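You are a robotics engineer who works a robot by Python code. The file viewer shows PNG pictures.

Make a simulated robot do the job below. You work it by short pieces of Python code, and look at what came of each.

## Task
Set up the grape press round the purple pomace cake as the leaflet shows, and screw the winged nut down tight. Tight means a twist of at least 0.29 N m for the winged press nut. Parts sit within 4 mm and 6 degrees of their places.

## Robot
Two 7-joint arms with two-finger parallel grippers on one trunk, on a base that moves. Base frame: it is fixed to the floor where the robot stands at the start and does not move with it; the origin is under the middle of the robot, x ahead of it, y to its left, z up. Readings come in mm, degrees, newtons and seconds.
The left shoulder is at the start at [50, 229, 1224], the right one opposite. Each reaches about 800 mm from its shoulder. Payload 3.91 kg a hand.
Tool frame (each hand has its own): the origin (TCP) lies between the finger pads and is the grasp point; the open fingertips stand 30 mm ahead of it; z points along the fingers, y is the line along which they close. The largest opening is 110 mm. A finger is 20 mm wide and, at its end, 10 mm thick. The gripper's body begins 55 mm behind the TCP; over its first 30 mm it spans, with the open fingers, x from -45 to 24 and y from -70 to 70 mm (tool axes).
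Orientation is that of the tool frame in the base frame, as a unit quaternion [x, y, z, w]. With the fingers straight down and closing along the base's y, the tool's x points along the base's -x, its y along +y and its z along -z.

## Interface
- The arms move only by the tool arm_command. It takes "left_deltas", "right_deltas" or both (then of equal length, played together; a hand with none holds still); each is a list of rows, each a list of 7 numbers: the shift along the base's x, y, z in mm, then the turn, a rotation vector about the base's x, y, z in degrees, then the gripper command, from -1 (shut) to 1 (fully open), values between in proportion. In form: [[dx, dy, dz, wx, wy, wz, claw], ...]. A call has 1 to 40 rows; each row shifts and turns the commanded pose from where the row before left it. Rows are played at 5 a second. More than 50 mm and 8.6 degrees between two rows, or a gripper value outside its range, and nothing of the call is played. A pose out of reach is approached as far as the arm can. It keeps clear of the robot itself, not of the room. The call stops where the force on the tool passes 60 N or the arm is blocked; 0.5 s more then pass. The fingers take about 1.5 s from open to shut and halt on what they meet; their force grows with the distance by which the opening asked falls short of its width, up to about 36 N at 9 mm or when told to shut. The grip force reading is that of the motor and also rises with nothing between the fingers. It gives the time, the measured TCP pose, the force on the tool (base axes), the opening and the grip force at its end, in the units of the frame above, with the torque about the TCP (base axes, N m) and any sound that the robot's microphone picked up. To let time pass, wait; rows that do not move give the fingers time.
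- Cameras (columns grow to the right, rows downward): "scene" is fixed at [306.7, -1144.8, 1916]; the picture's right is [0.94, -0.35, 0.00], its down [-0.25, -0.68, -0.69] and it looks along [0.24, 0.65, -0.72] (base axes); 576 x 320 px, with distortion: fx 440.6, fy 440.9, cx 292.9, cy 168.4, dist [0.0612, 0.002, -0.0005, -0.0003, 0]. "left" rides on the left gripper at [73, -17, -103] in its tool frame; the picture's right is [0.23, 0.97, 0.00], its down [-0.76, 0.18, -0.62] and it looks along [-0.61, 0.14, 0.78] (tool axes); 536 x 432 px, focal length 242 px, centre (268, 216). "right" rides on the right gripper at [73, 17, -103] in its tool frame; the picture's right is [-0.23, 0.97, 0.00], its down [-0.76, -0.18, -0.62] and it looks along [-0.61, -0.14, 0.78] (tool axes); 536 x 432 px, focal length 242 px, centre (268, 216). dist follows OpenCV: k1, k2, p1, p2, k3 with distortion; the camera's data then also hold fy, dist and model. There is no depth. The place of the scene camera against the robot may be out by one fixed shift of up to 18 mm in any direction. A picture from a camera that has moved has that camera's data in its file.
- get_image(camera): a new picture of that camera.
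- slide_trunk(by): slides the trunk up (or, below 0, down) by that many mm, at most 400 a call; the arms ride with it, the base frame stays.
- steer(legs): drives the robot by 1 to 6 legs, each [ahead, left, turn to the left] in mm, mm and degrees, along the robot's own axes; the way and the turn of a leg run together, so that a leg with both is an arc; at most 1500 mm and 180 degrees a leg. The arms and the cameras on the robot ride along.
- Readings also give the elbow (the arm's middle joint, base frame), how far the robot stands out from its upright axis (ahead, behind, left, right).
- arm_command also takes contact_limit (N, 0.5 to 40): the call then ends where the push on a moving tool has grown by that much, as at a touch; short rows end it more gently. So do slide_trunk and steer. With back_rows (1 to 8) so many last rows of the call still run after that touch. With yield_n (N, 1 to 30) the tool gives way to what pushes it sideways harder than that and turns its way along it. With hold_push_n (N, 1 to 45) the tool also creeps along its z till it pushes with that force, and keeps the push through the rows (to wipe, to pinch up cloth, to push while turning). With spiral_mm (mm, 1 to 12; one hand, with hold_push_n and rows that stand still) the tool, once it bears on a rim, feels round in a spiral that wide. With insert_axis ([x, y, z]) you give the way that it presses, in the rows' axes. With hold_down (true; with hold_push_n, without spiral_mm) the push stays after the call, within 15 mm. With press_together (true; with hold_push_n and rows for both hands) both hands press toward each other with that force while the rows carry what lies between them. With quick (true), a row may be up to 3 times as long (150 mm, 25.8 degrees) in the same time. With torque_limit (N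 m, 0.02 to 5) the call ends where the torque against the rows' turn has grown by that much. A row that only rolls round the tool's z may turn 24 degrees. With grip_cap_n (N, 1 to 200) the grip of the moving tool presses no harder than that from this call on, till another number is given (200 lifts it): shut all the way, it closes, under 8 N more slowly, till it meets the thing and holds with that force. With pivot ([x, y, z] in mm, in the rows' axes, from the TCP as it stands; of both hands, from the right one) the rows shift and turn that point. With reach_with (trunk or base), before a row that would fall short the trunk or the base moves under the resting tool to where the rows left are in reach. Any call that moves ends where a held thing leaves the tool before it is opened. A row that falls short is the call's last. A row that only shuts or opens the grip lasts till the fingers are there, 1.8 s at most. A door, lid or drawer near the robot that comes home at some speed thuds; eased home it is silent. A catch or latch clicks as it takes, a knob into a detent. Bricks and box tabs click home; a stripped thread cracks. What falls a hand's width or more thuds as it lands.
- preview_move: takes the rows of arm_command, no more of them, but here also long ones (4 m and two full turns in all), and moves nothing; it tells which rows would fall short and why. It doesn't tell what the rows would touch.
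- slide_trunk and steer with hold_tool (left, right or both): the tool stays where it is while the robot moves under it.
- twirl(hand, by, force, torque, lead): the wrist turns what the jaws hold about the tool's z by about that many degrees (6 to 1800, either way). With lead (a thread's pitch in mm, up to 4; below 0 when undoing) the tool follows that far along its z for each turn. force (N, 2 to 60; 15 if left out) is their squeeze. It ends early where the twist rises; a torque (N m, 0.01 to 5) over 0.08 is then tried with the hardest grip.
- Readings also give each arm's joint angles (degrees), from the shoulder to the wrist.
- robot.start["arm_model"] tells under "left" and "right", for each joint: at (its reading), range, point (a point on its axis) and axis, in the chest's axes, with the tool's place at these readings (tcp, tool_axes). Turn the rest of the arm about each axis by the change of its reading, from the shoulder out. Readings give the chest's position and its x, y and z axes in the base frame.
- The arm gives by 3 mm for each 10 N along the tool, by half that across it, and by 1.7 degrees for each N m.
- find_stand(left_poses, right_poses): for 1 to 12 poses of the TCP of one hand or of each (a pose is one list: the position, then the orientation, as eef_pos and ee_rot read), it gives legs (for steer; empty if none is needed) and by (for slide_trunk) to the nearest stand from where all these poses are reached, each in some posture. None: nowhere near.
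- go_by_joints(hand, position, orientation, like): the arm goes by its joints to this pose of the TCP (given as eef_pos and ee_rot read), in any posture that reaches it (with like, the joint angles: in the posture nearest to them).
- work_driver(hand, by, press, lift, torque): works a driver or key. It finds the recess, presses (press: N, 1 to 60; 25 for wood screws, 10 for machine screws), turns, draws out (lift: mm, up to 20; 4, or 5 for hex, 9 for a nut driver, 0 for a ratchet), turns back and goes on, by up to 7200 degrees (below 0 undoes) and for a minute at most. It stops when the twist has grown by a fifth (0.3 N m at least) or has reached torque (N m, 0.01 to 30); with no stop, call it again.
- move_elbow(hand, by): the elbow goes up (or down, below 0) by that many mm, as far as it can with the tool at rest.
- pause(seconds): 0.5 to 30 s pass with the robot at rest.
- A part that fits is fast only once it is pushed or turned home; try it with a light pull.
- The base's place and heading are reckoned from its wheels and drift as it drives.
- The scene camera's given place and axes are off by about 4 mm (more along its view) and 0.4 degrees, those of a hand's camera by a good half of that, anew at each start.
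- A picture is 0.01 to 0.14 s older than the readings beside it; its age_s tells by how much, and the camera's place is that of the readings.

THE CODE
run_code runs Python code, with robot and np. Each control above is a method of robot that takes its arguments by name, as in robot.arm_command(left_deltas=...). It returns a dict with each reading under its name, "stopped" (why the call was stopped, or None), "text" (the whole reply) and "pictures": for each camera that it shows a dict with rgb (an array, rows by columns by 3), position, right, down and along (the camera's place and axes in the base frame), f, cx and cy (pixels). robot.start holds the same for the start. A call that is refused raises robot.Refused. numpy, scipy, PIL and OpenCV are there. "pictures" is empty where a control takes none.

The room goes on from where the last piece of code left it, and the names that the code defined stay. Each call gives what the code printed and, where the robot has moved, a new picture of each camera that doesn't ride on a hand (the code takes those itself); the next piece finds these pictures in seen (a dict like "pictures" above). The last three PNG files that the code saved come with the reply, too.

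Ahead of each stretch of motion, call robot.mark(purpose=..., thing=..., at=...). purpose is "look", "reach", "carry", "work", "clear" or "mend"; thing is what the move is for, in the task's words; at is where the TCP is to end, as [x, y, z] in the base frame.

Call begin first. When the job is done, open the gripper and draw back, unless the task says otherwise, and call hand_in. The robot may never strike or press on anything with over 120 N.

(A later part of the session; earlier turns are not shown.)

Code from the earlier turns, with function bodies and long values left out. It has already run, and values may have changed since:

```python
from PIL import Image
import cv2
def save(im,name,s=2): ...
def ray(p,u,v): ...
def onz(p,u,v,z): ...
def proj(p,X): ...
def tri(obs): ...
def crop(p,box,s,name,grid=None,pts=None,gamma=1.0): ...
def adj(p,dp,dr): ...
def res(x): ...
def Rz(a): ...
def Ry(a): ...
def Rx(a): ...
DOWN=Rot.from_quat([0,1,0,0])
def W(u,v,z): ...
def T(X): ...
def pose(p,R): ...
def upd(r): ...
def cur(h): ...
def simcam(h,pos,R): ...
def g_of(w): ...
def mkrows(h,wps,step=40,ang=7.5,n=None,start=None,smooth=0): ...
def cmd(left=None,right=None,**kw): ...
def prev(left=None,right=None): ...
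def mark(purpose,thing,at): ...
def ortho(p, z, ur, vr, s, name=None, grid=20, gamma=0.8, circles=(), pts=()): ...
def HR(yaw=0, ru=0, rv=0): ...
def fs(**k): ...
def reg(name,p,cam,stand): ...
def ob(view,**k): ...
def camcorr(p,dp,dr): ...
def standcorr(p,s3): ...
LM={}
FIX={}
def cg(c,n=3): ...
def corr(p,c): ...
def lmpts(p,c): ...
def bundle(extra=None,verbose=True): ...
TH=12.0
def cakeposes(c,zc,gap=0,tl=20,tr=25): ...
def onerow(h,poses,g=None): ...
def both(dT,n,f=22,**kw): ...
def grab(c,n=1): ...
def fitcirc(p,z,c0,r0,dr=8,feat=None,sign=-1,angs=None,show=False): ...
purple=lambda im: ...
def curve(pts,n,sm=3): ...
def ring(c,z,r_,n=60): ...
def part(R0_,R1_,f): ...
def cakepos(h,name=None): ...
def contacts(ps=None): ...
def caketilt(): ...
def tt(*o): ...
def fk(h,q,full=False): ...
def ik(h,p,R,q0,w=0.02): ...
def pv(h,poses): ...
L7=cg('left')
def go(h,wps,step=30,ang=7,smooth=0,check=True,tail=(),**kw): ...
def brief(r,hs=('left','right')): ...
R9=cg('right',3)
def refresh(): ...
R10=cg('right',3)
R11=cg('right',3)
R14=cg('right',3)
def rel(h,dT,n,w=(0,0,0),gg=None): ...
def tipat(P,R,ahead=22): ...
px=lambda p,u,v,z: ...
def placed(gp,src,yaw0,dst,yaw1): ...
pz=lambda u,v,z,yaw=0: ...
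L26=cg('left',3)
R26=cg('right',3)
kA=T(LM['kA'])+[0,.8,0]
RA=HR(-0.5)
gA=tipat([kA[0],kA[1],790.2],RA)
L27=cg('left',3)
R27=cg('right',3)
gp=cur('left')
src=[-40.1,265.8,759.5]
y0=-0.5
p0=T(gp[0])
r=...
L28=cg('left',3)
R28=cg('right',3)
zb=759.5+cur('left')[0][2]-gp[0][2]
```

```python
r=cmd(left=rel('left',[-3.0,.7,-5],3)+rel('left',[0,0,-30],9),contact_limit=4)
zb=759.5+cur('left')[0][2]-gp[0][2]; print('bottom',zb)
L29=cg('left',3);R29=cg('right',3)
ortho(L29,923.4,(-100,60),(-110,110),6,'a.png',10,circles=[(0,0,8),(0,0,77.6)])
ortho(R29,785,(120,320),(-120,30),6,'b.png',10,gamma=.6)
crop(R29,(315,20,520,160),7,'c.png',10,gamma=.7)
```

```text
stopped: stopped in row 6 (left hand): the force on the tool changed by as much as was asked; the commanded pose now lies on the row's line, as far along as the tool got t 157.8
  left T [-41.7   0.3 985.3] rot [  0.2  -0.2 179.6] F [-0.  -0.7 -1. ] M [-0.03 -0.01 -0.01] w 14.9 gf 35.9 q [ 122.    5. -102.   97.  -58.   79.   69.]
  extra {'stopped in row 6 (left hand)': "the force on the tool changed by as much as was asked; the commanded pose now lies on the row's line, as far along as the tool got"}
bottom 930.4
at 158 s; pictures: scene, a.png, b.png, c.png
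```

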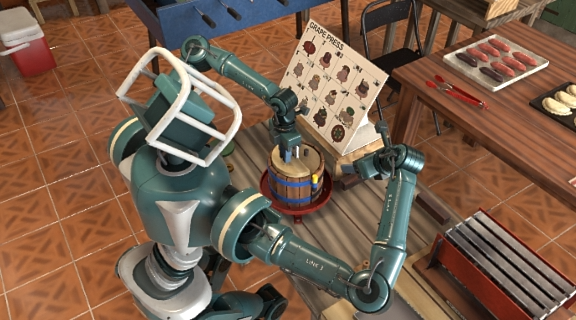

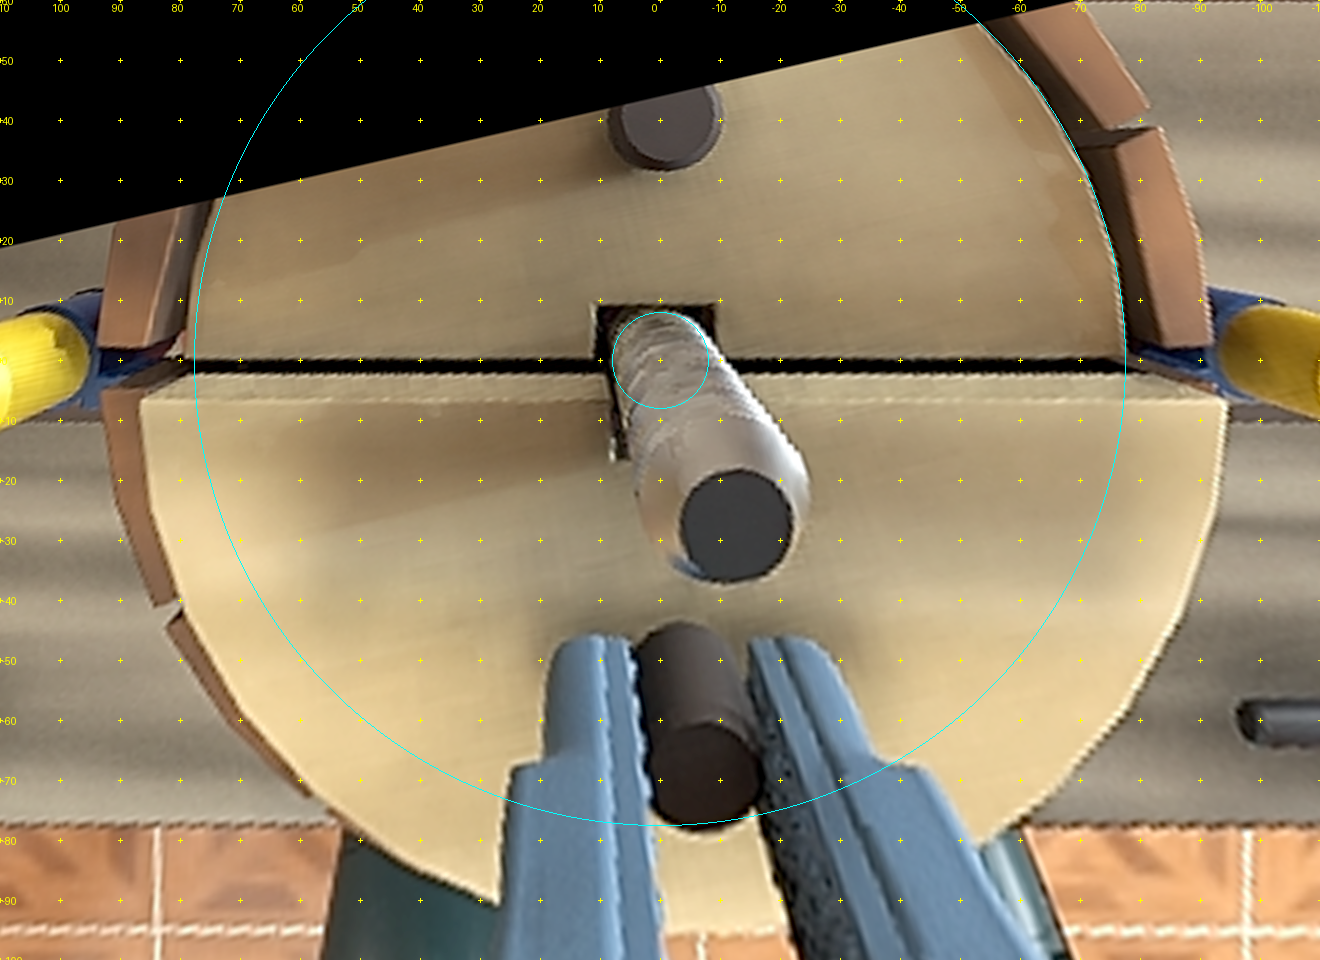

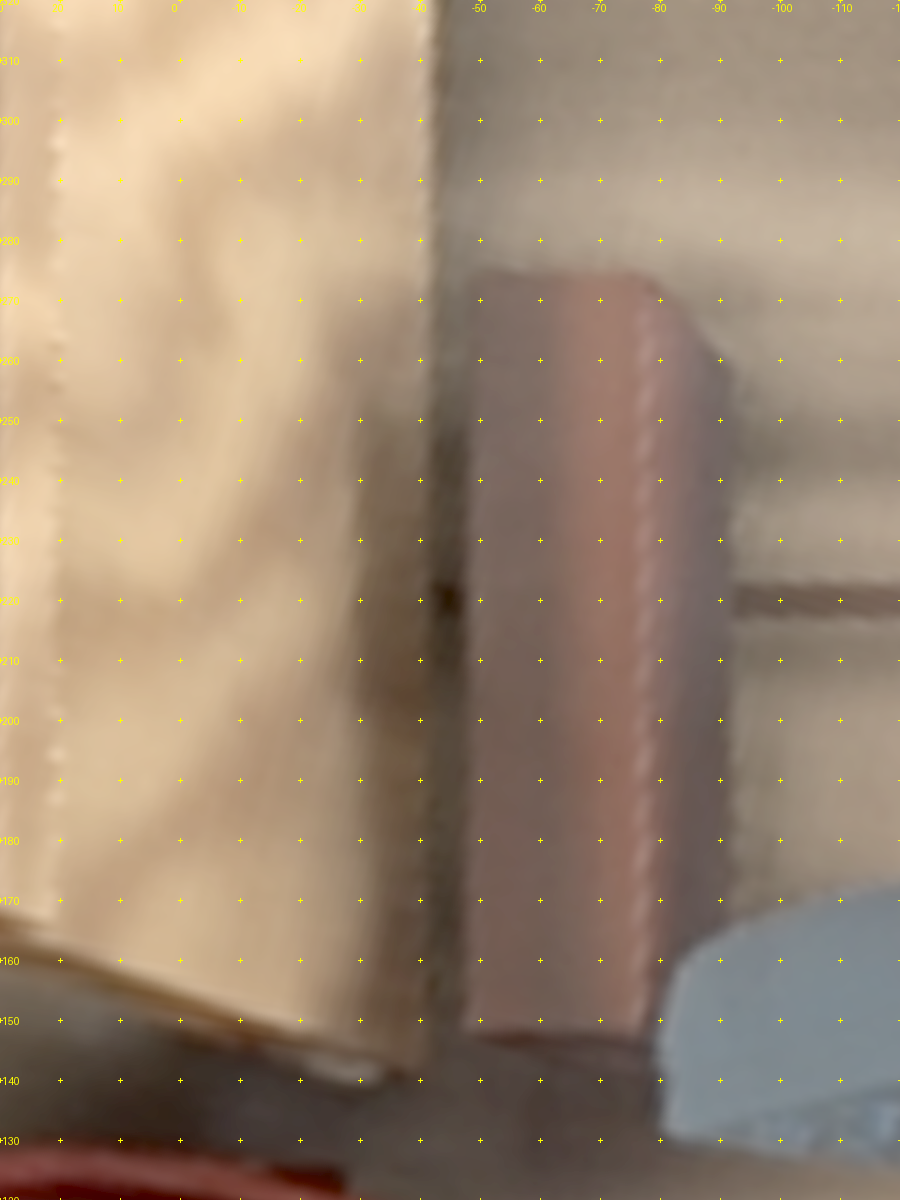

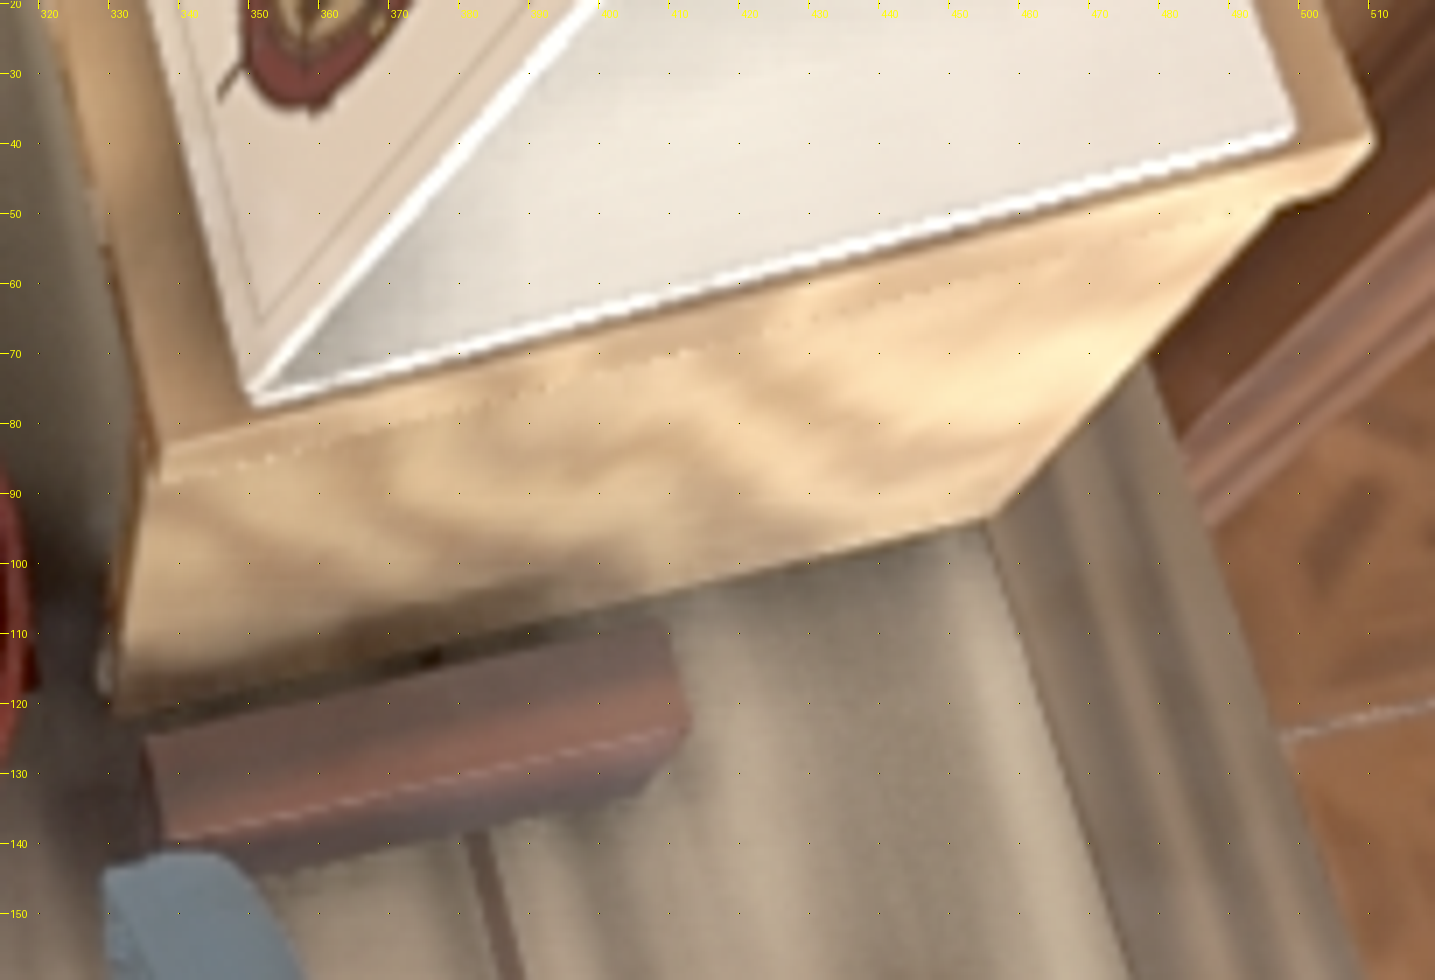

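```python
r=cmd(left=rel('left',[0.9,1.2,0],2)+rel('left',[0,0,-28],10),contact_limit=4)
zb=759.5+cur('left')[0][2]-gp[0][2]; print('bottom',zb)
L29=cg('left',3);R29=cg('right',3)
ortho(L29,923.4,(-100,60),(-110,110),6,'a.png',10,circles=[(0,0,8),(0,0,77.6)])
crop(R29,(155,0,305,140),8,'b.png',10)
```

```text
stopped: stopped in row 12 (left hand): the force on the tool changed by as much as was asked; the commanded pose now lies on the row's line, as far along as the tool got t 160.8
  left T [-41.6   1.8 963.2] rot [ -0.   -0.2 179.6] F [-0.9  0.3  0. ] M [ 0.01 -0.07  0.  ] w 14.9 gf 35.8 q [ 121.    5. -104.   99.  -61.   77.   70.]
  extra {'stopped in row 12 (left hand)': "the force on the tool changed by as much as was asked; the commanded pose now lies on the row's line, as far along as the tool got"}
bottom 908.3000000000001
at 161 s; pictures: scene, a.png, b.png
```

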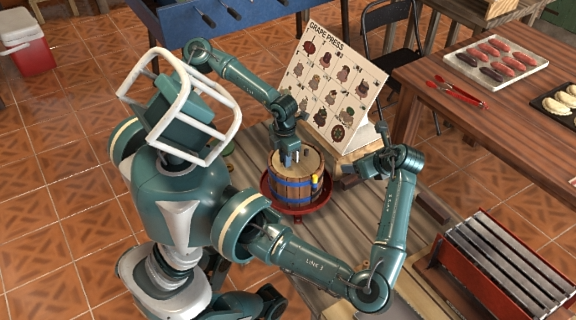

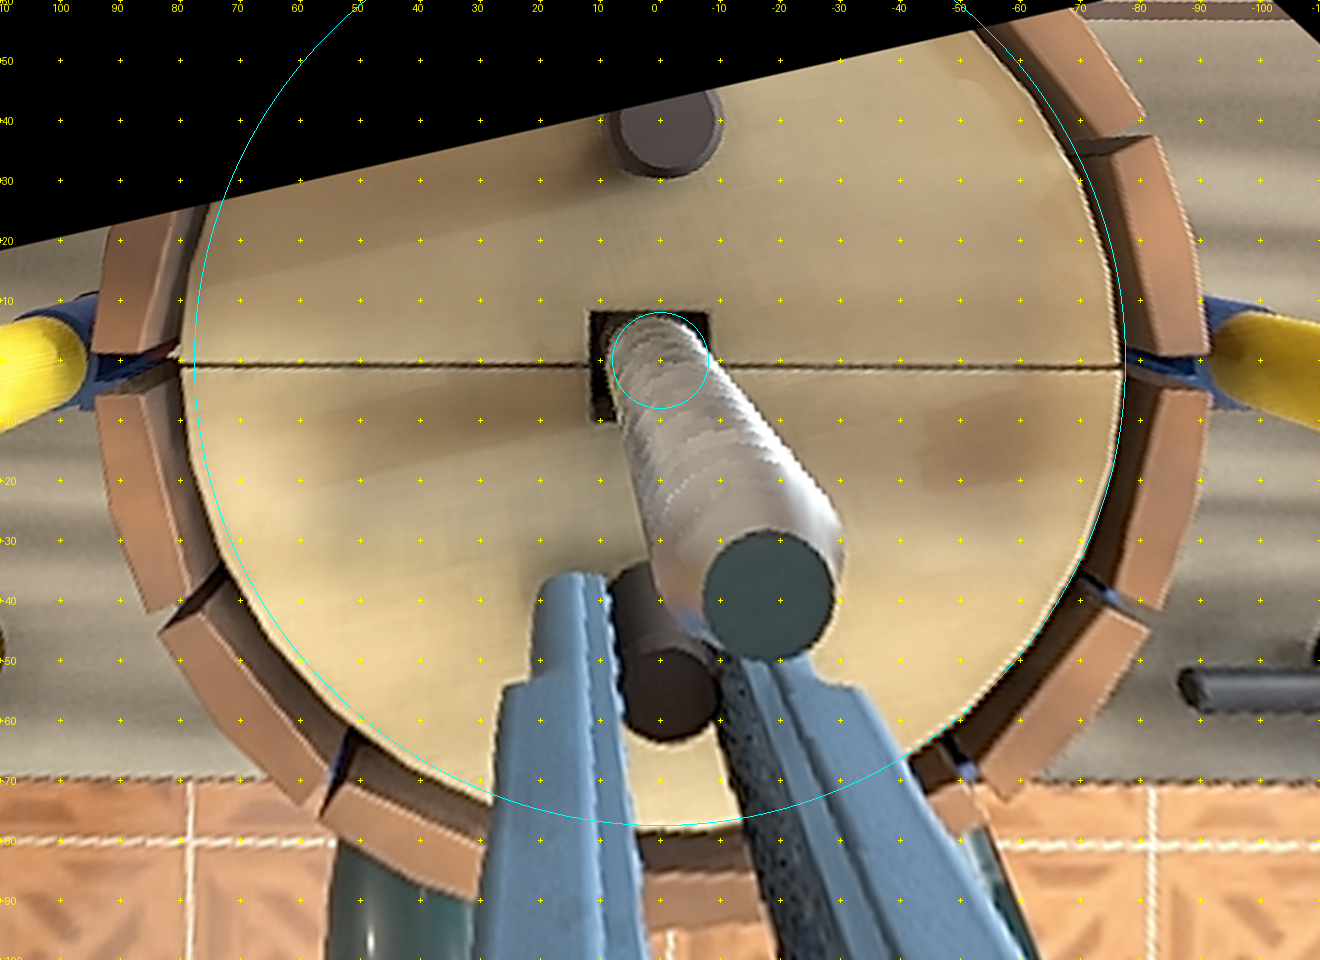

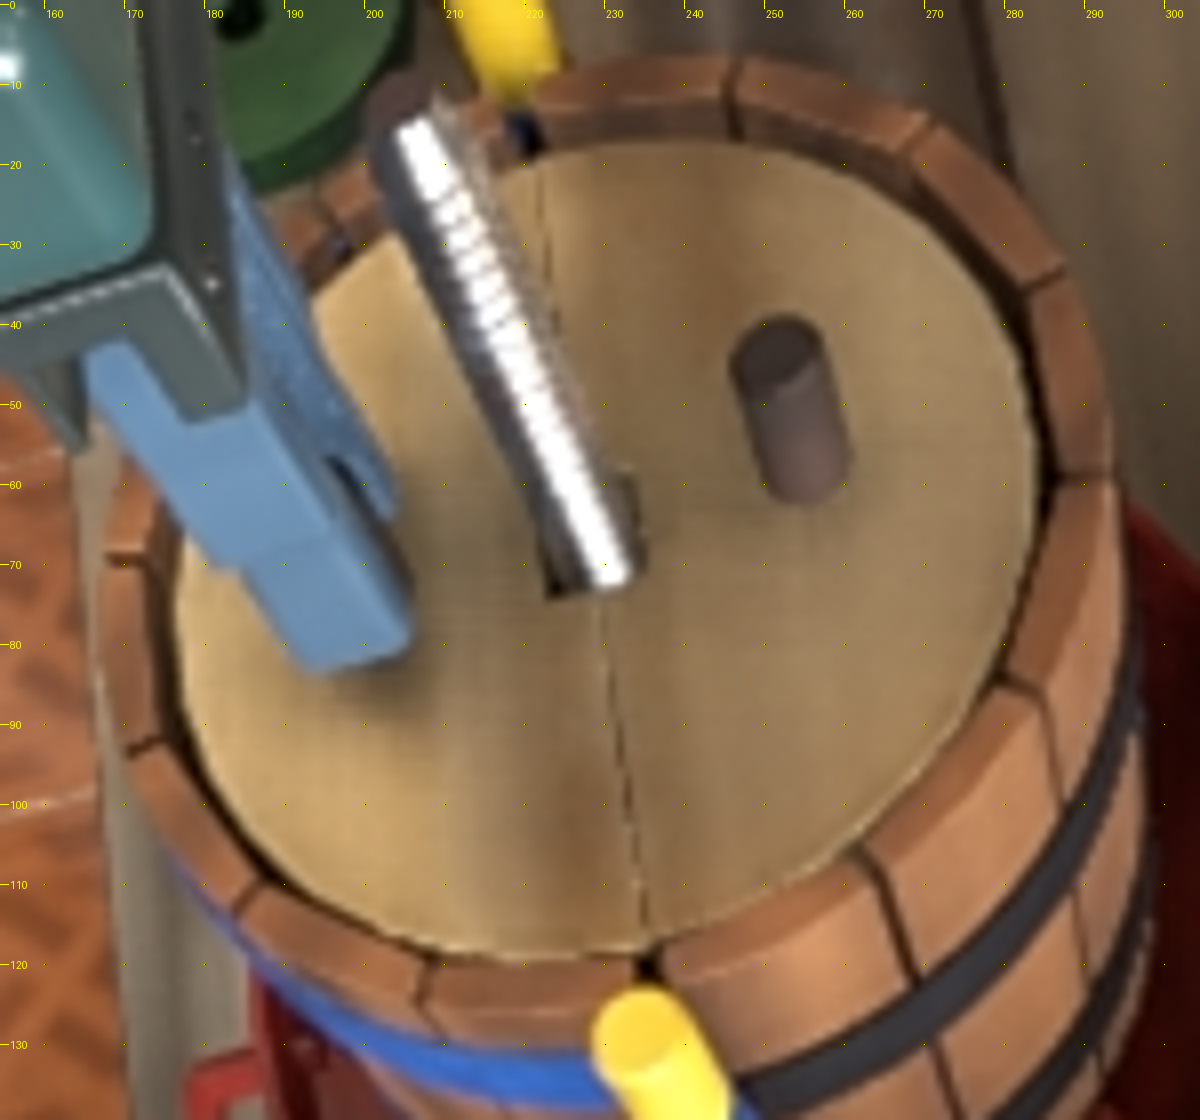

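```python
print('b1 front-left top',tt((R11,337.5,149),(R29,335,125),(FIX['L2'],160.5,80.8)))
print('b1 front-right top',tt((R11,339.5,172),(R29,338,139.5),(FIX['L2'],152,64.7)))
print('b1 back-left top',tt((R29,409.5,108),(FIX['L2'],107.7,103.3)),'back-right',tt((R29,413,122.5),(FIX['L2'],97,88.3)))
print('stand',tt((R29,337,83.5),(R11,359.5,172.7),(R10,327.5,124)),tt((R29,511,39.5),(FIX['L2'],46.5,143)))
for z in (788,):
    print('b2',[T(onz(R9,*uv,z)).tolist() for uv in[(304,159.5),(334,152)]],[T(onz(R9,*uv,759)).tolist() for uv in[(300.5,146.5),(327.5,139)]],[T(onz(R14,*uv,z)).tolist() for uv in[(504,230),(518,228.5)]],T(onz(R14,492,221,759)))
def rect(p,name):
    o=W(161.6,-30.7,884.4); ex=Rz(TH).apply([0,1,0]); ey=Rz(TH).apply([np.cos(np.radians(60)),0,np.sin(np.radians(60))])
    xs=np.arange(110,10,-.125); ys=np.arange(100,0,-.125); Xg,Yg=np.meshgrid(xs,ys)
    q=proj(p,o+Xg.reshape(-1,1)*ex+Yg.reshape(-1,1)*ey).astype(np.float32)
    return cv2.remap(p['rgb'],q[:,0].reshape(Xg.shape),q[:,1].reshape(Xg.shape),cv2.INTER_CUBIC)
Image.fromarray(np.hstack([rect(R10,''),rect(L7,'')])).save('a.png')
Image.fromarray(np.hstack([rect(R11,''),rect(L26,'')])).save('b.png')
```

```text
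b1 front-left top (array([146.8, -53. , 794. ]), [0.8, 1.0, 1.2])
b1 front-right top (array([146.6, -80.8, 794.5]), [1.0, 1.2, 0.6])
b1 back-left top (array([271. , -52.8, 792.7]), [0.1, 0.1]) back-right (array([268.3, -81.5, 796.8]), [0.2, 0.2])
stand (array([145.2, -33.7, 878.8]), [0.7, 0.4, 0.4]) (array([367.9, -36. , 879.5]), [0.2, 0.2])
b2 [[322.0, -247.8, 788.0], [350.4, -248.0, 788.0]] [[322.0, -247.0, 759.0], [350.2, -246.7, 759.0]] [[325.4, -370.2, 788.0], [352.0, -372.1, 788.0]] [ 321.5 -369.3  759. ]
at 161 s; pictures: a.png, b.png
```

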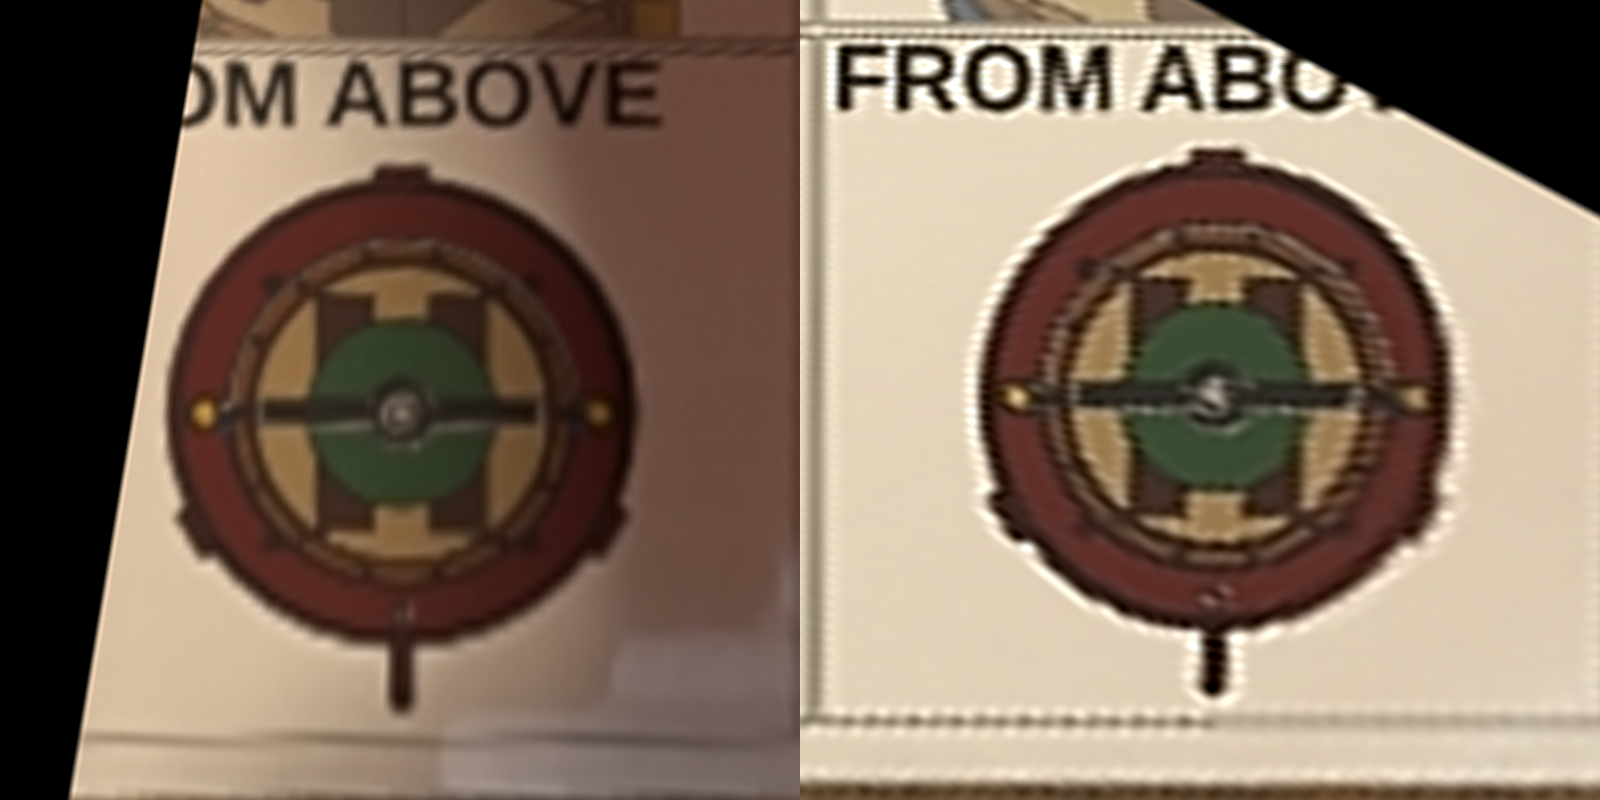

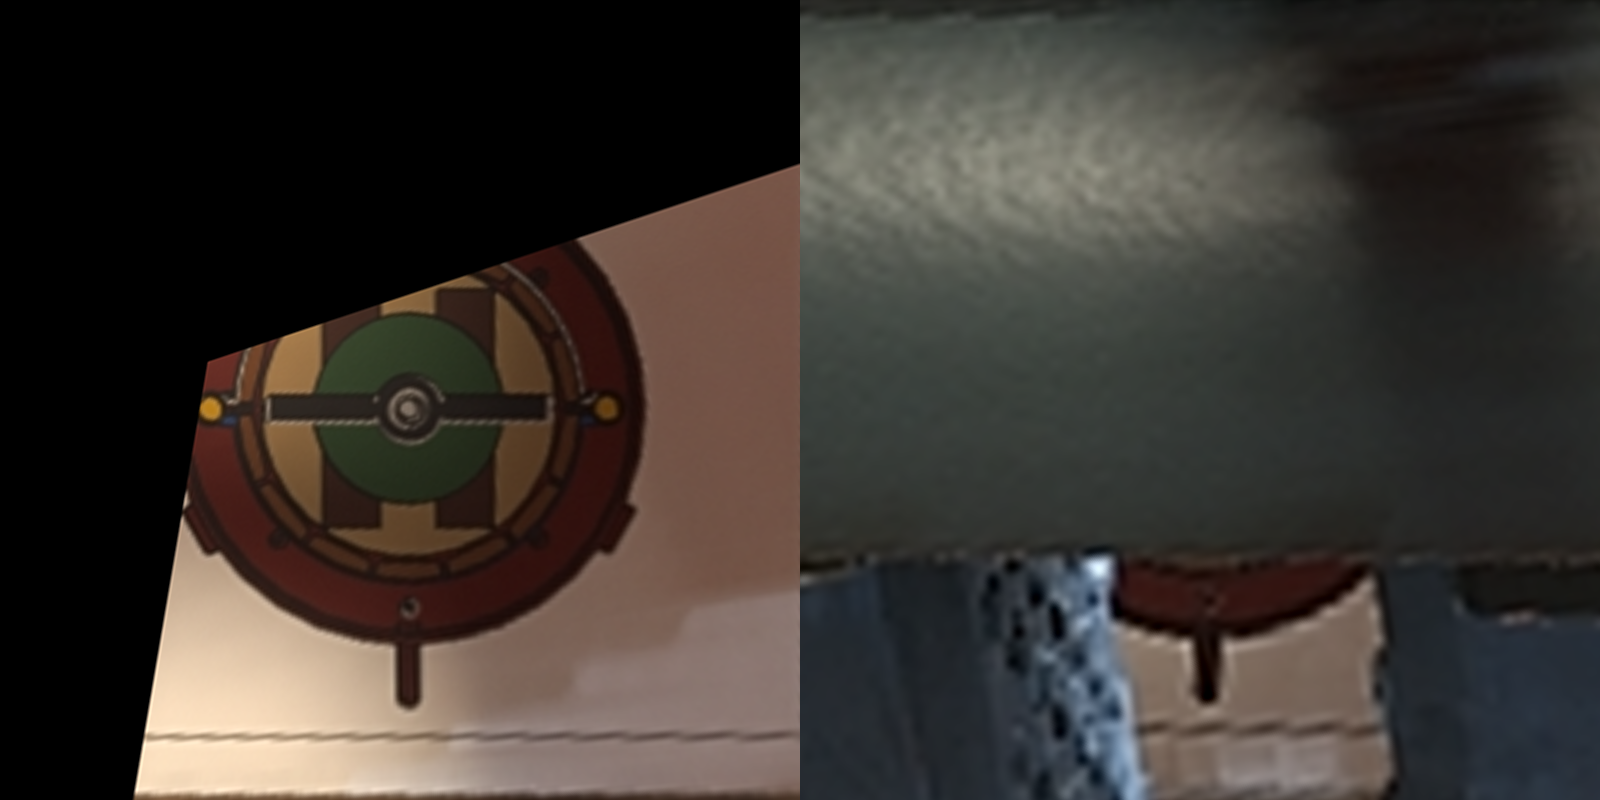

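```python
mark('clear','half board',cur('left')[0]+[0,0,50])
r=cmd(left=[[0,0,0,0,0,0,g_of(40)]])
Rb1=HR(-180,20); print(Rz(-TH).apply(Rb1.as_matrix().T).round(2))
gb1=tipat([187.5,-66.5,779],Rb1,30); preb1=gb1+Rz(TH).apply([0,-22,62]); print(T(gb1))
OB4=(W(-45,215,1065),Rz(TH+10)*Rx(-55)*Rz(90)*DOWN)
N=20
p0=T(cur('left')[0])
lr=mkrows('left',[(W(p0[0]-3,p0[1]+2,1010),None,None,2.5),(W(-50,70,1045),part(cur('left')[1],OB4[1],.2),None,3.5),(OB4[0],OB4[1],1.0,12),(None,None,None,2)],n=N,smooth=1)
rr=mkrows('right',[(W(183,-150,960),Rb1,g_of(46),15),(preb1,None,None,5)],n=N,smooth=1)
r=prev(lr,rr); assert 'every row' in r['text']
mark('reach','press block',gb1)
r=cmd(lr,rr); print(T(r['right_elbow']),T(r['left_elbow']))
R30=cg('right',3);L30=cg('left',3)
ortho(R30,794,(120,290),(-130,0),6,'a.png',10,gamma=.6,pts=[(146.8,-53),(146.8,-81),(270,-53),(270,-81)])
crop(R30,(0,0,536,290),3,'b.png',20)
crop(L30,(100,0,400,230),5,'c.png',20)
```

```text
stopped: None t 161.6
  left T [-41.7   1.8 963.2] rot [ -0.   -0.2 179.6] F [-0.5 -0.5  0.1] M [-0.02  0.02  0.  ] w 39.8 gf 0.0 q [ 121.    5. -104.   99.  -61.   77.   70.]
  extra {'left_mean force': [-0.14, 0.23, -0.27], 'right_mean force': [0.0, 0.26, -0.13]}
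[[ 1.    0.    0.  ]
 [ 0.   -0.94 -0.34]
 [-0.    0.34 -0.94]]
[187.5 -76.8 807.2]
every row is in reach
stopped: None t 166.1
  left T [ -44.1  212.9 1064.1] rot [-47.1  40.2  91.5] F [ 0.2  0.2 -0.1] M [-0.05  0.   -0.01] w 109.9 gf 0.1 q [ 94.  61. -74. 105. -41.  72. -51.]
  right T [188.1 -98.6 867.3] rot [ -0.6 -31.1 177.3] F [-0.8  0.5  0.5] M [ 0.01 -0.01  0.01] w 46.3 gf 0.1 q [  97.   46. -103.   83.  -71.   67.   49.]
[  -6.9 -387.2 1082.5] [-329.2  485.9 1076.6]
at 166 s; pictures: scene, a.png, b.png, c.png
```

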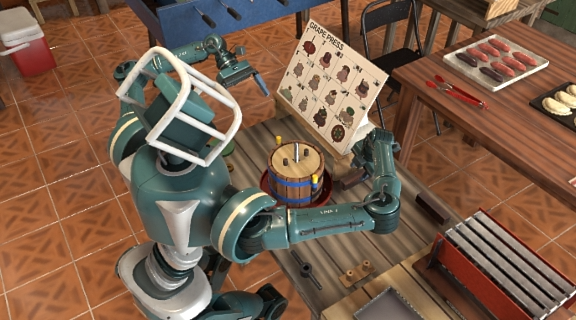

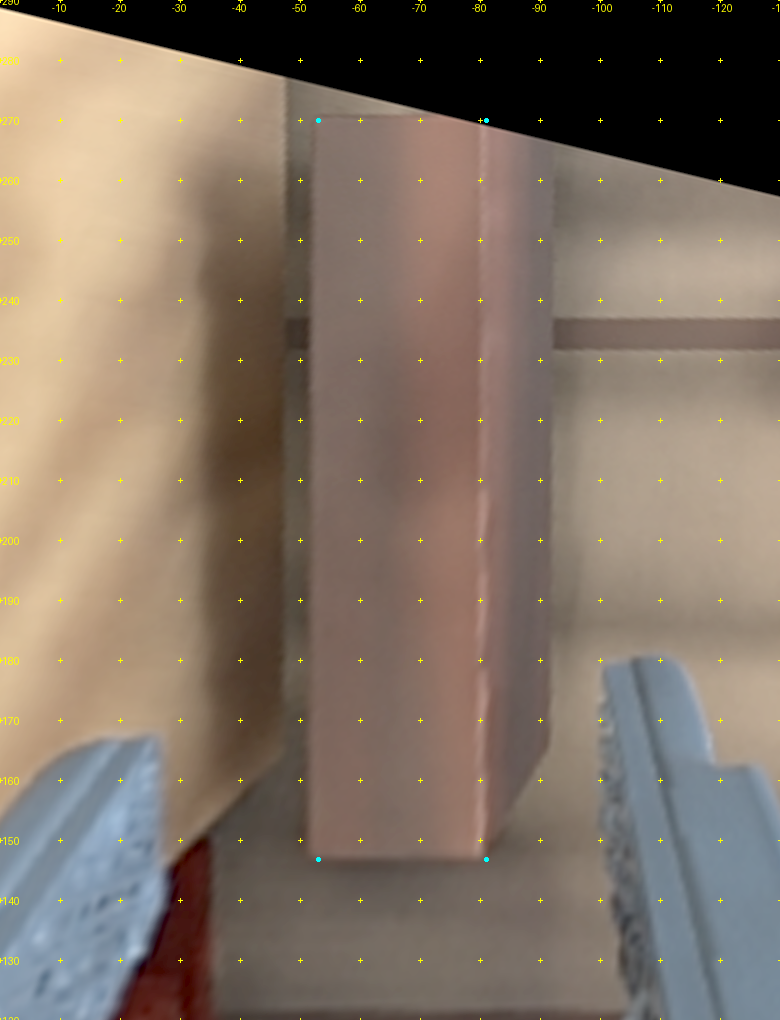

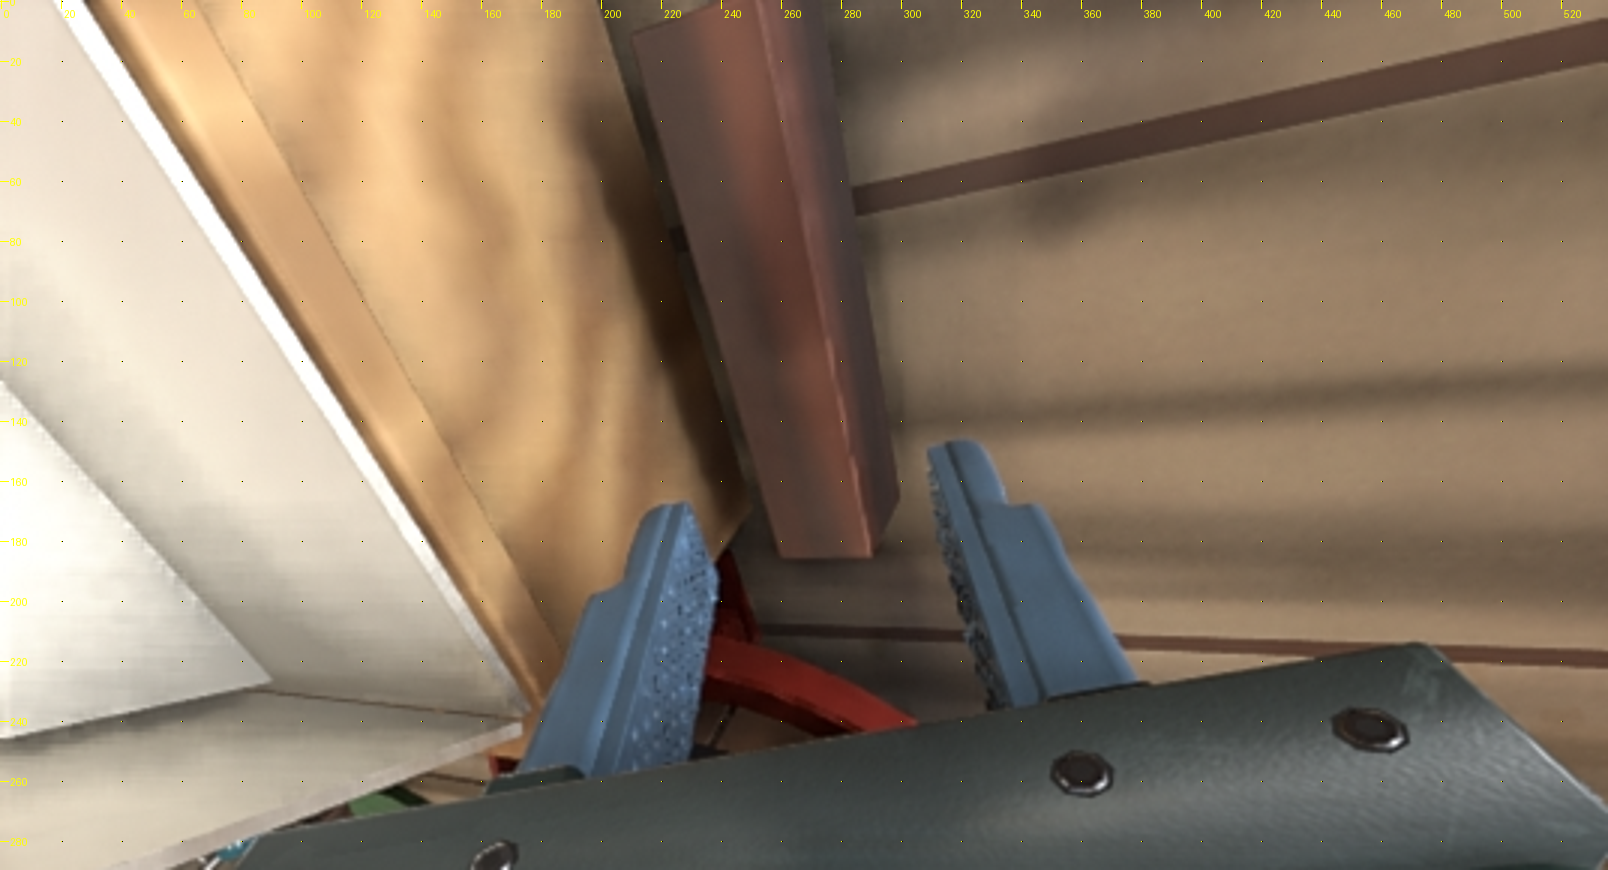

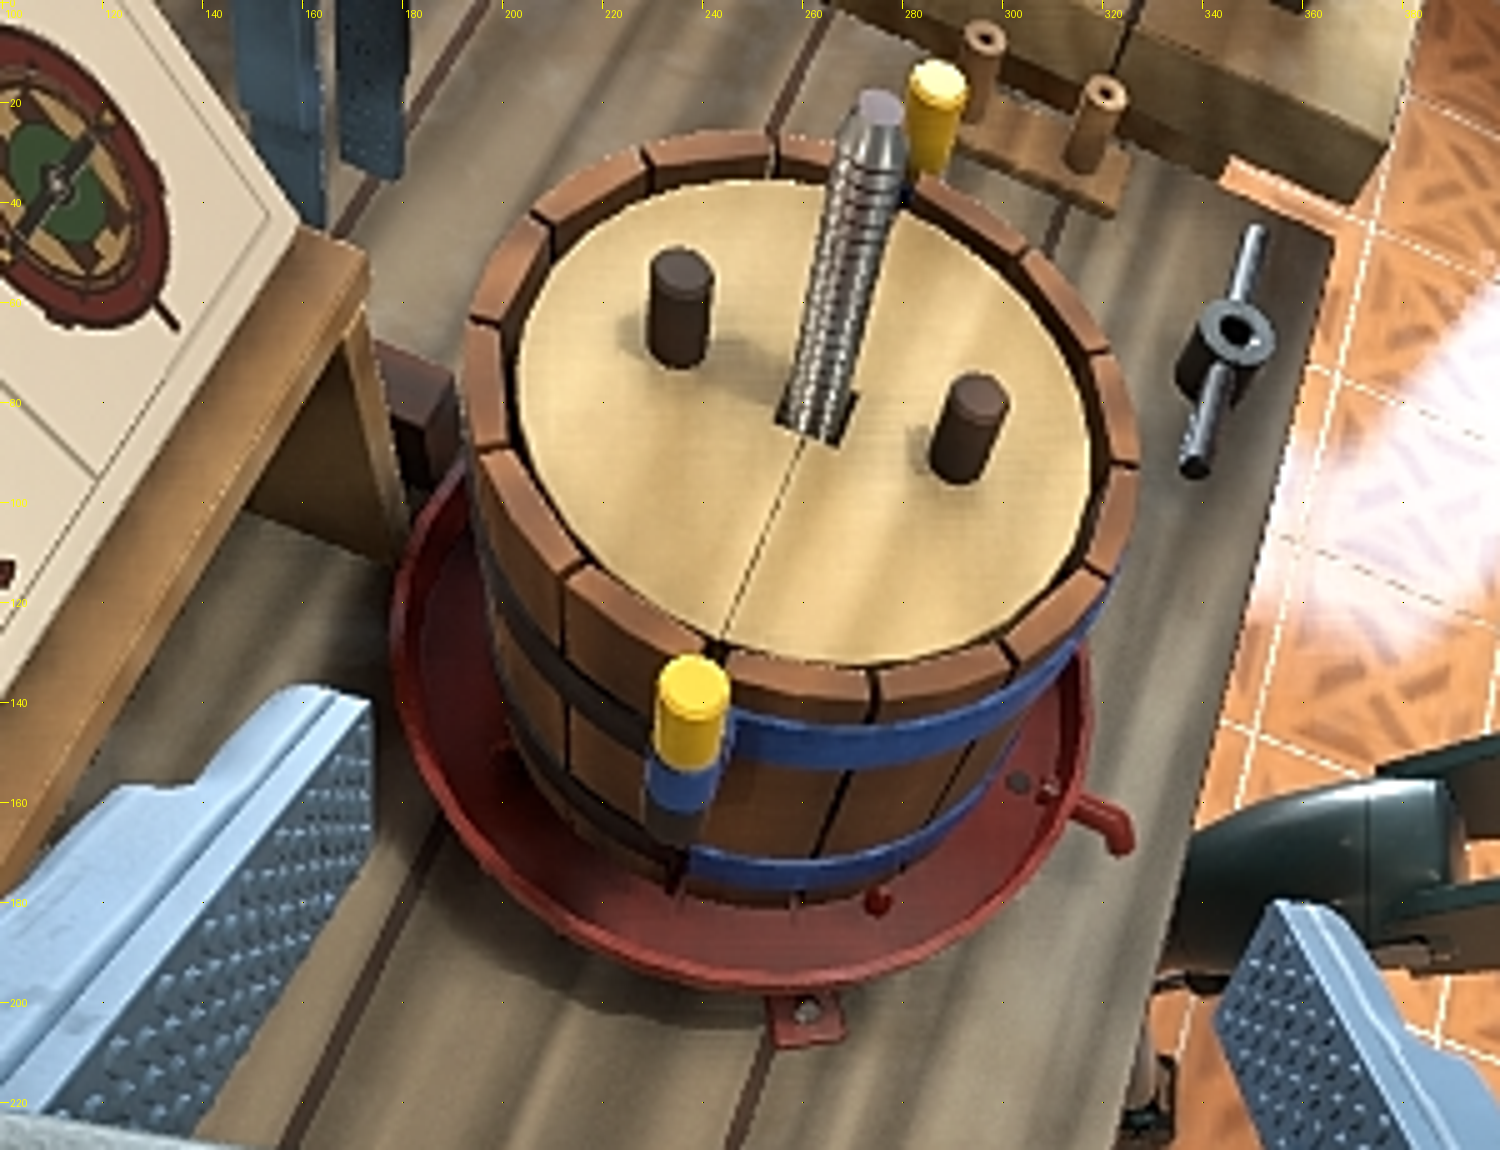

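```python
gb1=tipat([188,-65.4,779.3],Rb1,30)
r=go('right',[(gb1+(preb1-gb1)*.5,Rb1,g_of(42)),(gb1,Rb1)],step=10,contact_limit=6)
assert r['stopped'] is None
r=cmd(right=[[0,0,0,0,0,0,-1]]*2)
R31=cg('right',3); gp=cur('right')
def box(c,yaw=0,L=123.5,Wd=28.3,Hh=35):
    return np.array([W(*(np.array(c)+Rz(yaw).apply([a*L/2,b*Wd/2,h_]))) for h_ in(Hh,0) for a,b in((-1,-1),(1,-1),(1,1),(-1,1))])
def edges(B_,n=12):
    E=[(0,1),(1,2),(2,3),(3,0),(4,5),(5,6),(6,7),(7,4),(0,4),(1,5),(2,6),(3,7)]
    return np.concatenate([np.linspace(B_[i],B_[j],n) for i,j in E])
crop(R31,(150,0,380,260),4,'a.png',10,pts=proj(R31,edges(box([209,-66.3,759]))),gamma=.7)
```

```text
stopped: None t 169.0
  right T [187.  -74.  809.6] rot [  -0.1   31.7 -177.2] F [-0.2  0.6  0.3] M [-0.04  0.02  0.03] w 43.4 gf 0.1 q [  90.   42. -104.   80.  -74.   61.   49.]
  elbow [  -2. -365. 1054.] chest z 1057.1
stopped: None t 169.8
  right T [186.8 -76.4 813.1] rot [   0.2   31.5 -177.2] F [-0.2 -1.1  5.3] M [-0.09 -0.01 -0.04] w 31.8 gf 35.5 q [  91.   42. -104.   80.  -74.   61.   49.]
  extra {'left_mean force': [-0.09, 0.07, 0.2], 'right_mean force': [-0.1, -0.98, 3.12]}
at 170 s; pictures: scene, a.png
```

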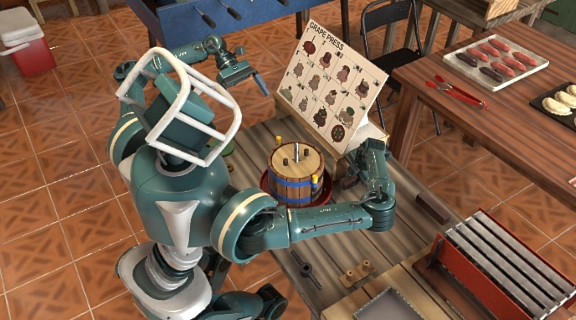

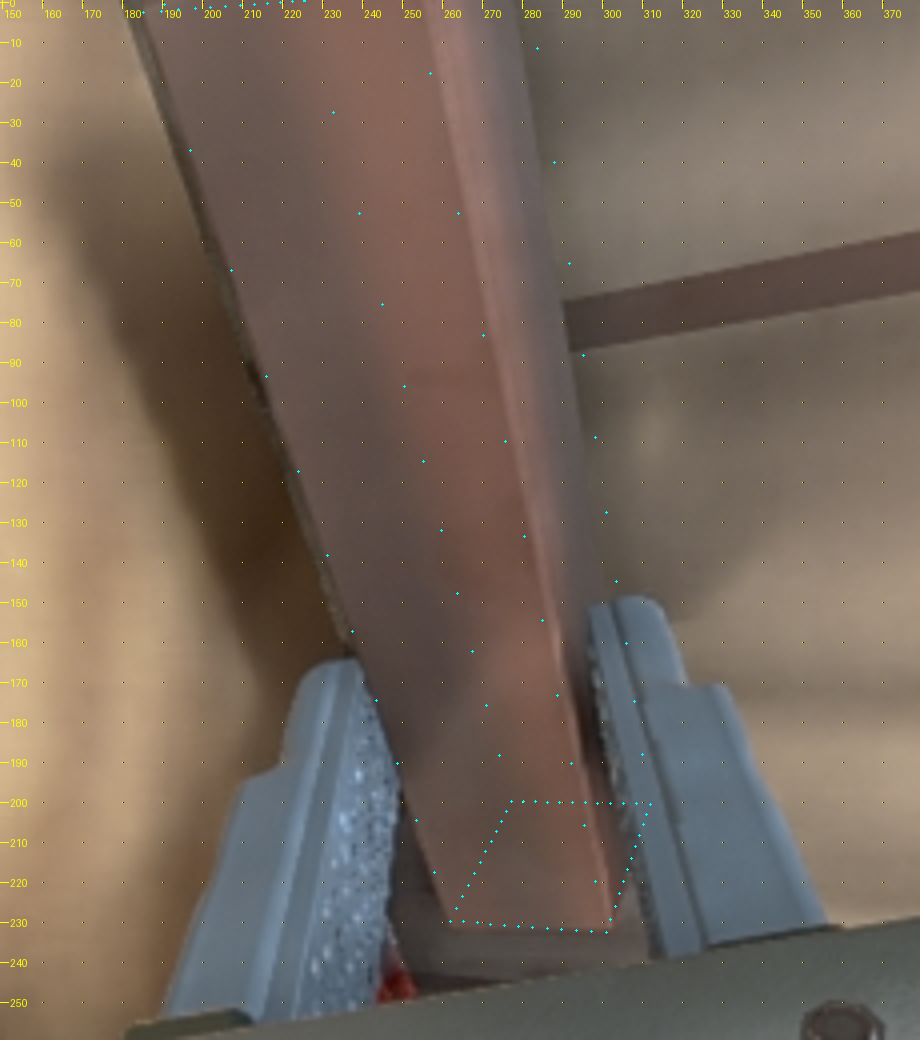

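```python
mark('carry','press block',W(-21,-38,975))
r=go('right',[(gp[0]+Rz(TH).apply([0,-20,70]),gp[1])],step=15)
R32=cg('right',3)
def inhand(pts,gp0,gp1): return gp1[0]+(gp1[1]*gp0[1].inv()).apply(pts-gp0[0])
crop(R32,(150,0,380,260),4,'a.png',10,pts=proj(R32,inhand(edges(box([209,-66.3,759])),gp,cur('right'))),gamma=.7)
L32=cg('left',3); crop(L32,(100,0,220,80),9,'b.png',10,pts=proj(L32,inhand(edges(box([209,-66.3,759])),gp,cur('right'))),gamma=.6)
```

```text
stopped: None t 171.2
  right T [186.5 -96.7 879. ] rot [  -0.3   31.5 -177.2] F [-0.2  0.5 -1.1] M [-0.05  0.04 -0.01] w 29.8 gf 35.7 q [  97.   46. -101.   83.  -71.   69.   50.]
  elbow [  -8. -388. 1081.] chest z 1057.1
at 171 s; pictures: scene, a.png, b.png
```

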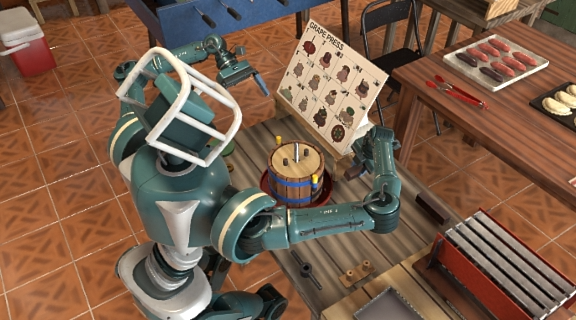

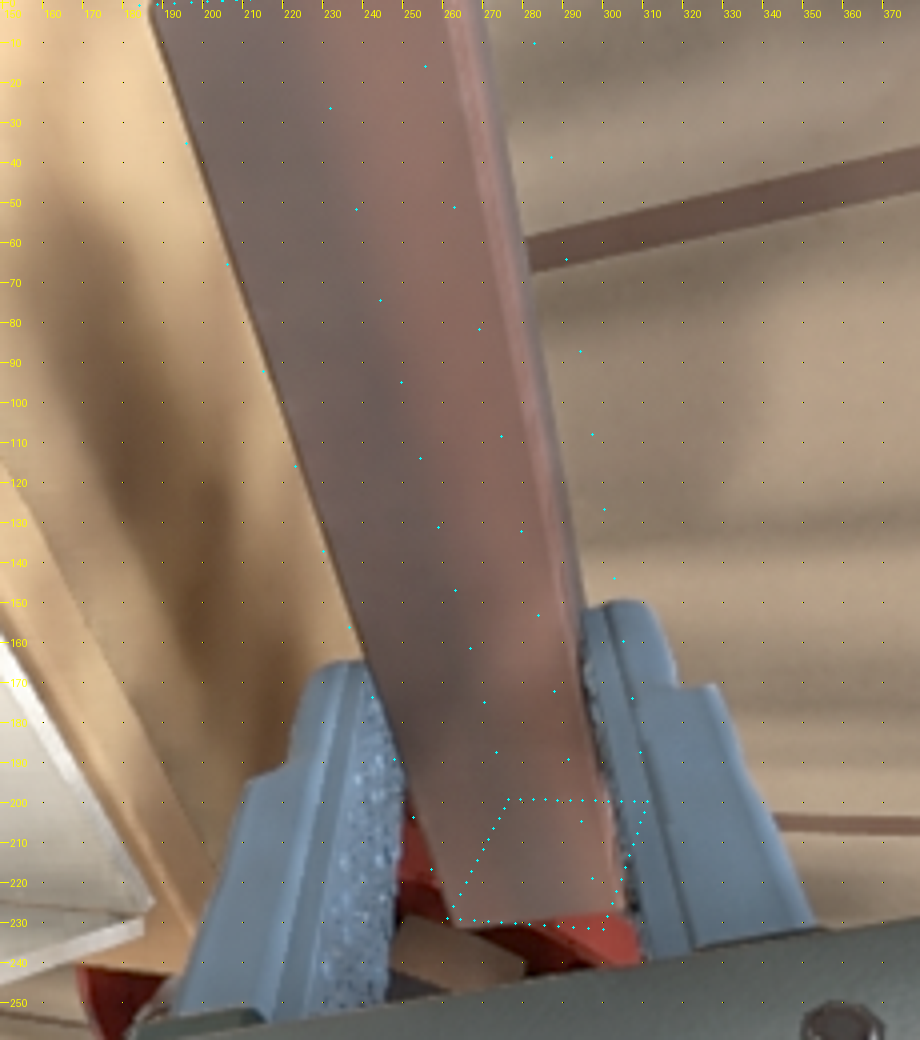

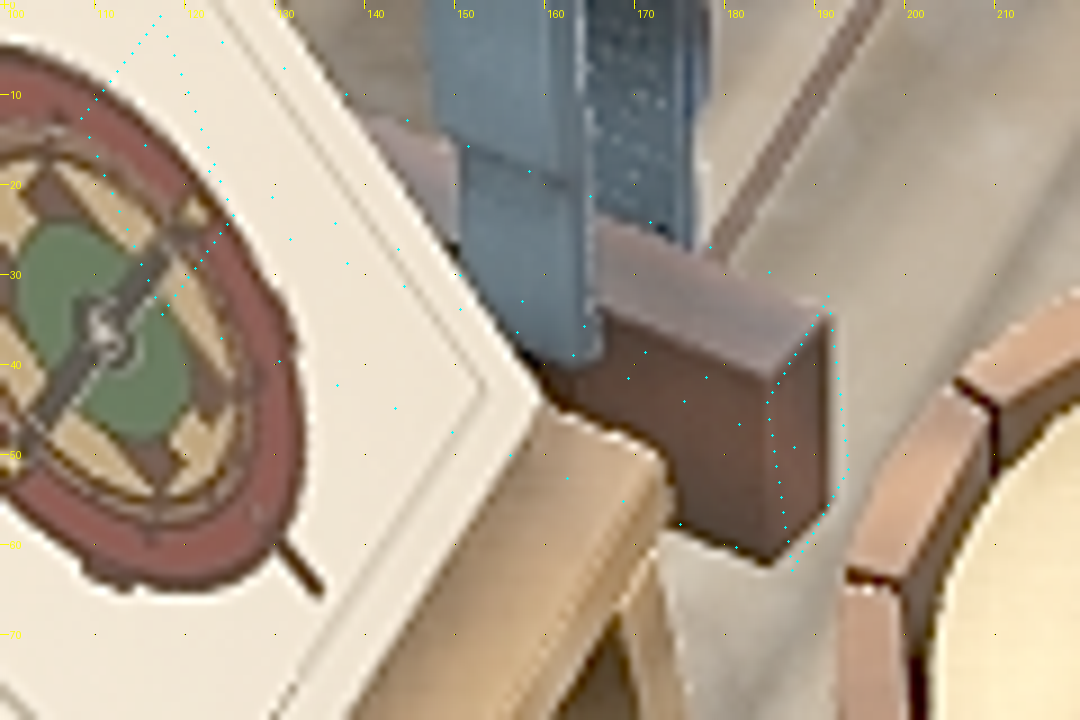

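```python
r=go('right',[(W(160,-110,975),HR(-180,15)),(W(70,-70,1012),HR(-180,8)),(W(-21,-34,1005),HR(-180,5)),(W(-21,-32.5,990),None,None,2)],step=24,smooth=1)
R33=cg('right',3);L33=cg('left',3)
crop(R33,(130,0,380,260),4,'a.png',10,gamma=.7)
crop(L33,(190,0,340,100),9,'b.png',10,gamma=.6)
```

```text
stopped: None t 174.6
  right T [-21.3 -31.8 990.2] rot [  0.4  -8.4 179.8] F [ 0.2 -0.1 -1.7] M [0.   0.02 0.01] w 29.8 gf 35.5 q [119.  36. -99. 116. -65.  83.  94.]
  elbow [ -20. -347. 1184.] chest z 1056.6
at 175 s; pictures: scene, a.png, b.png
```

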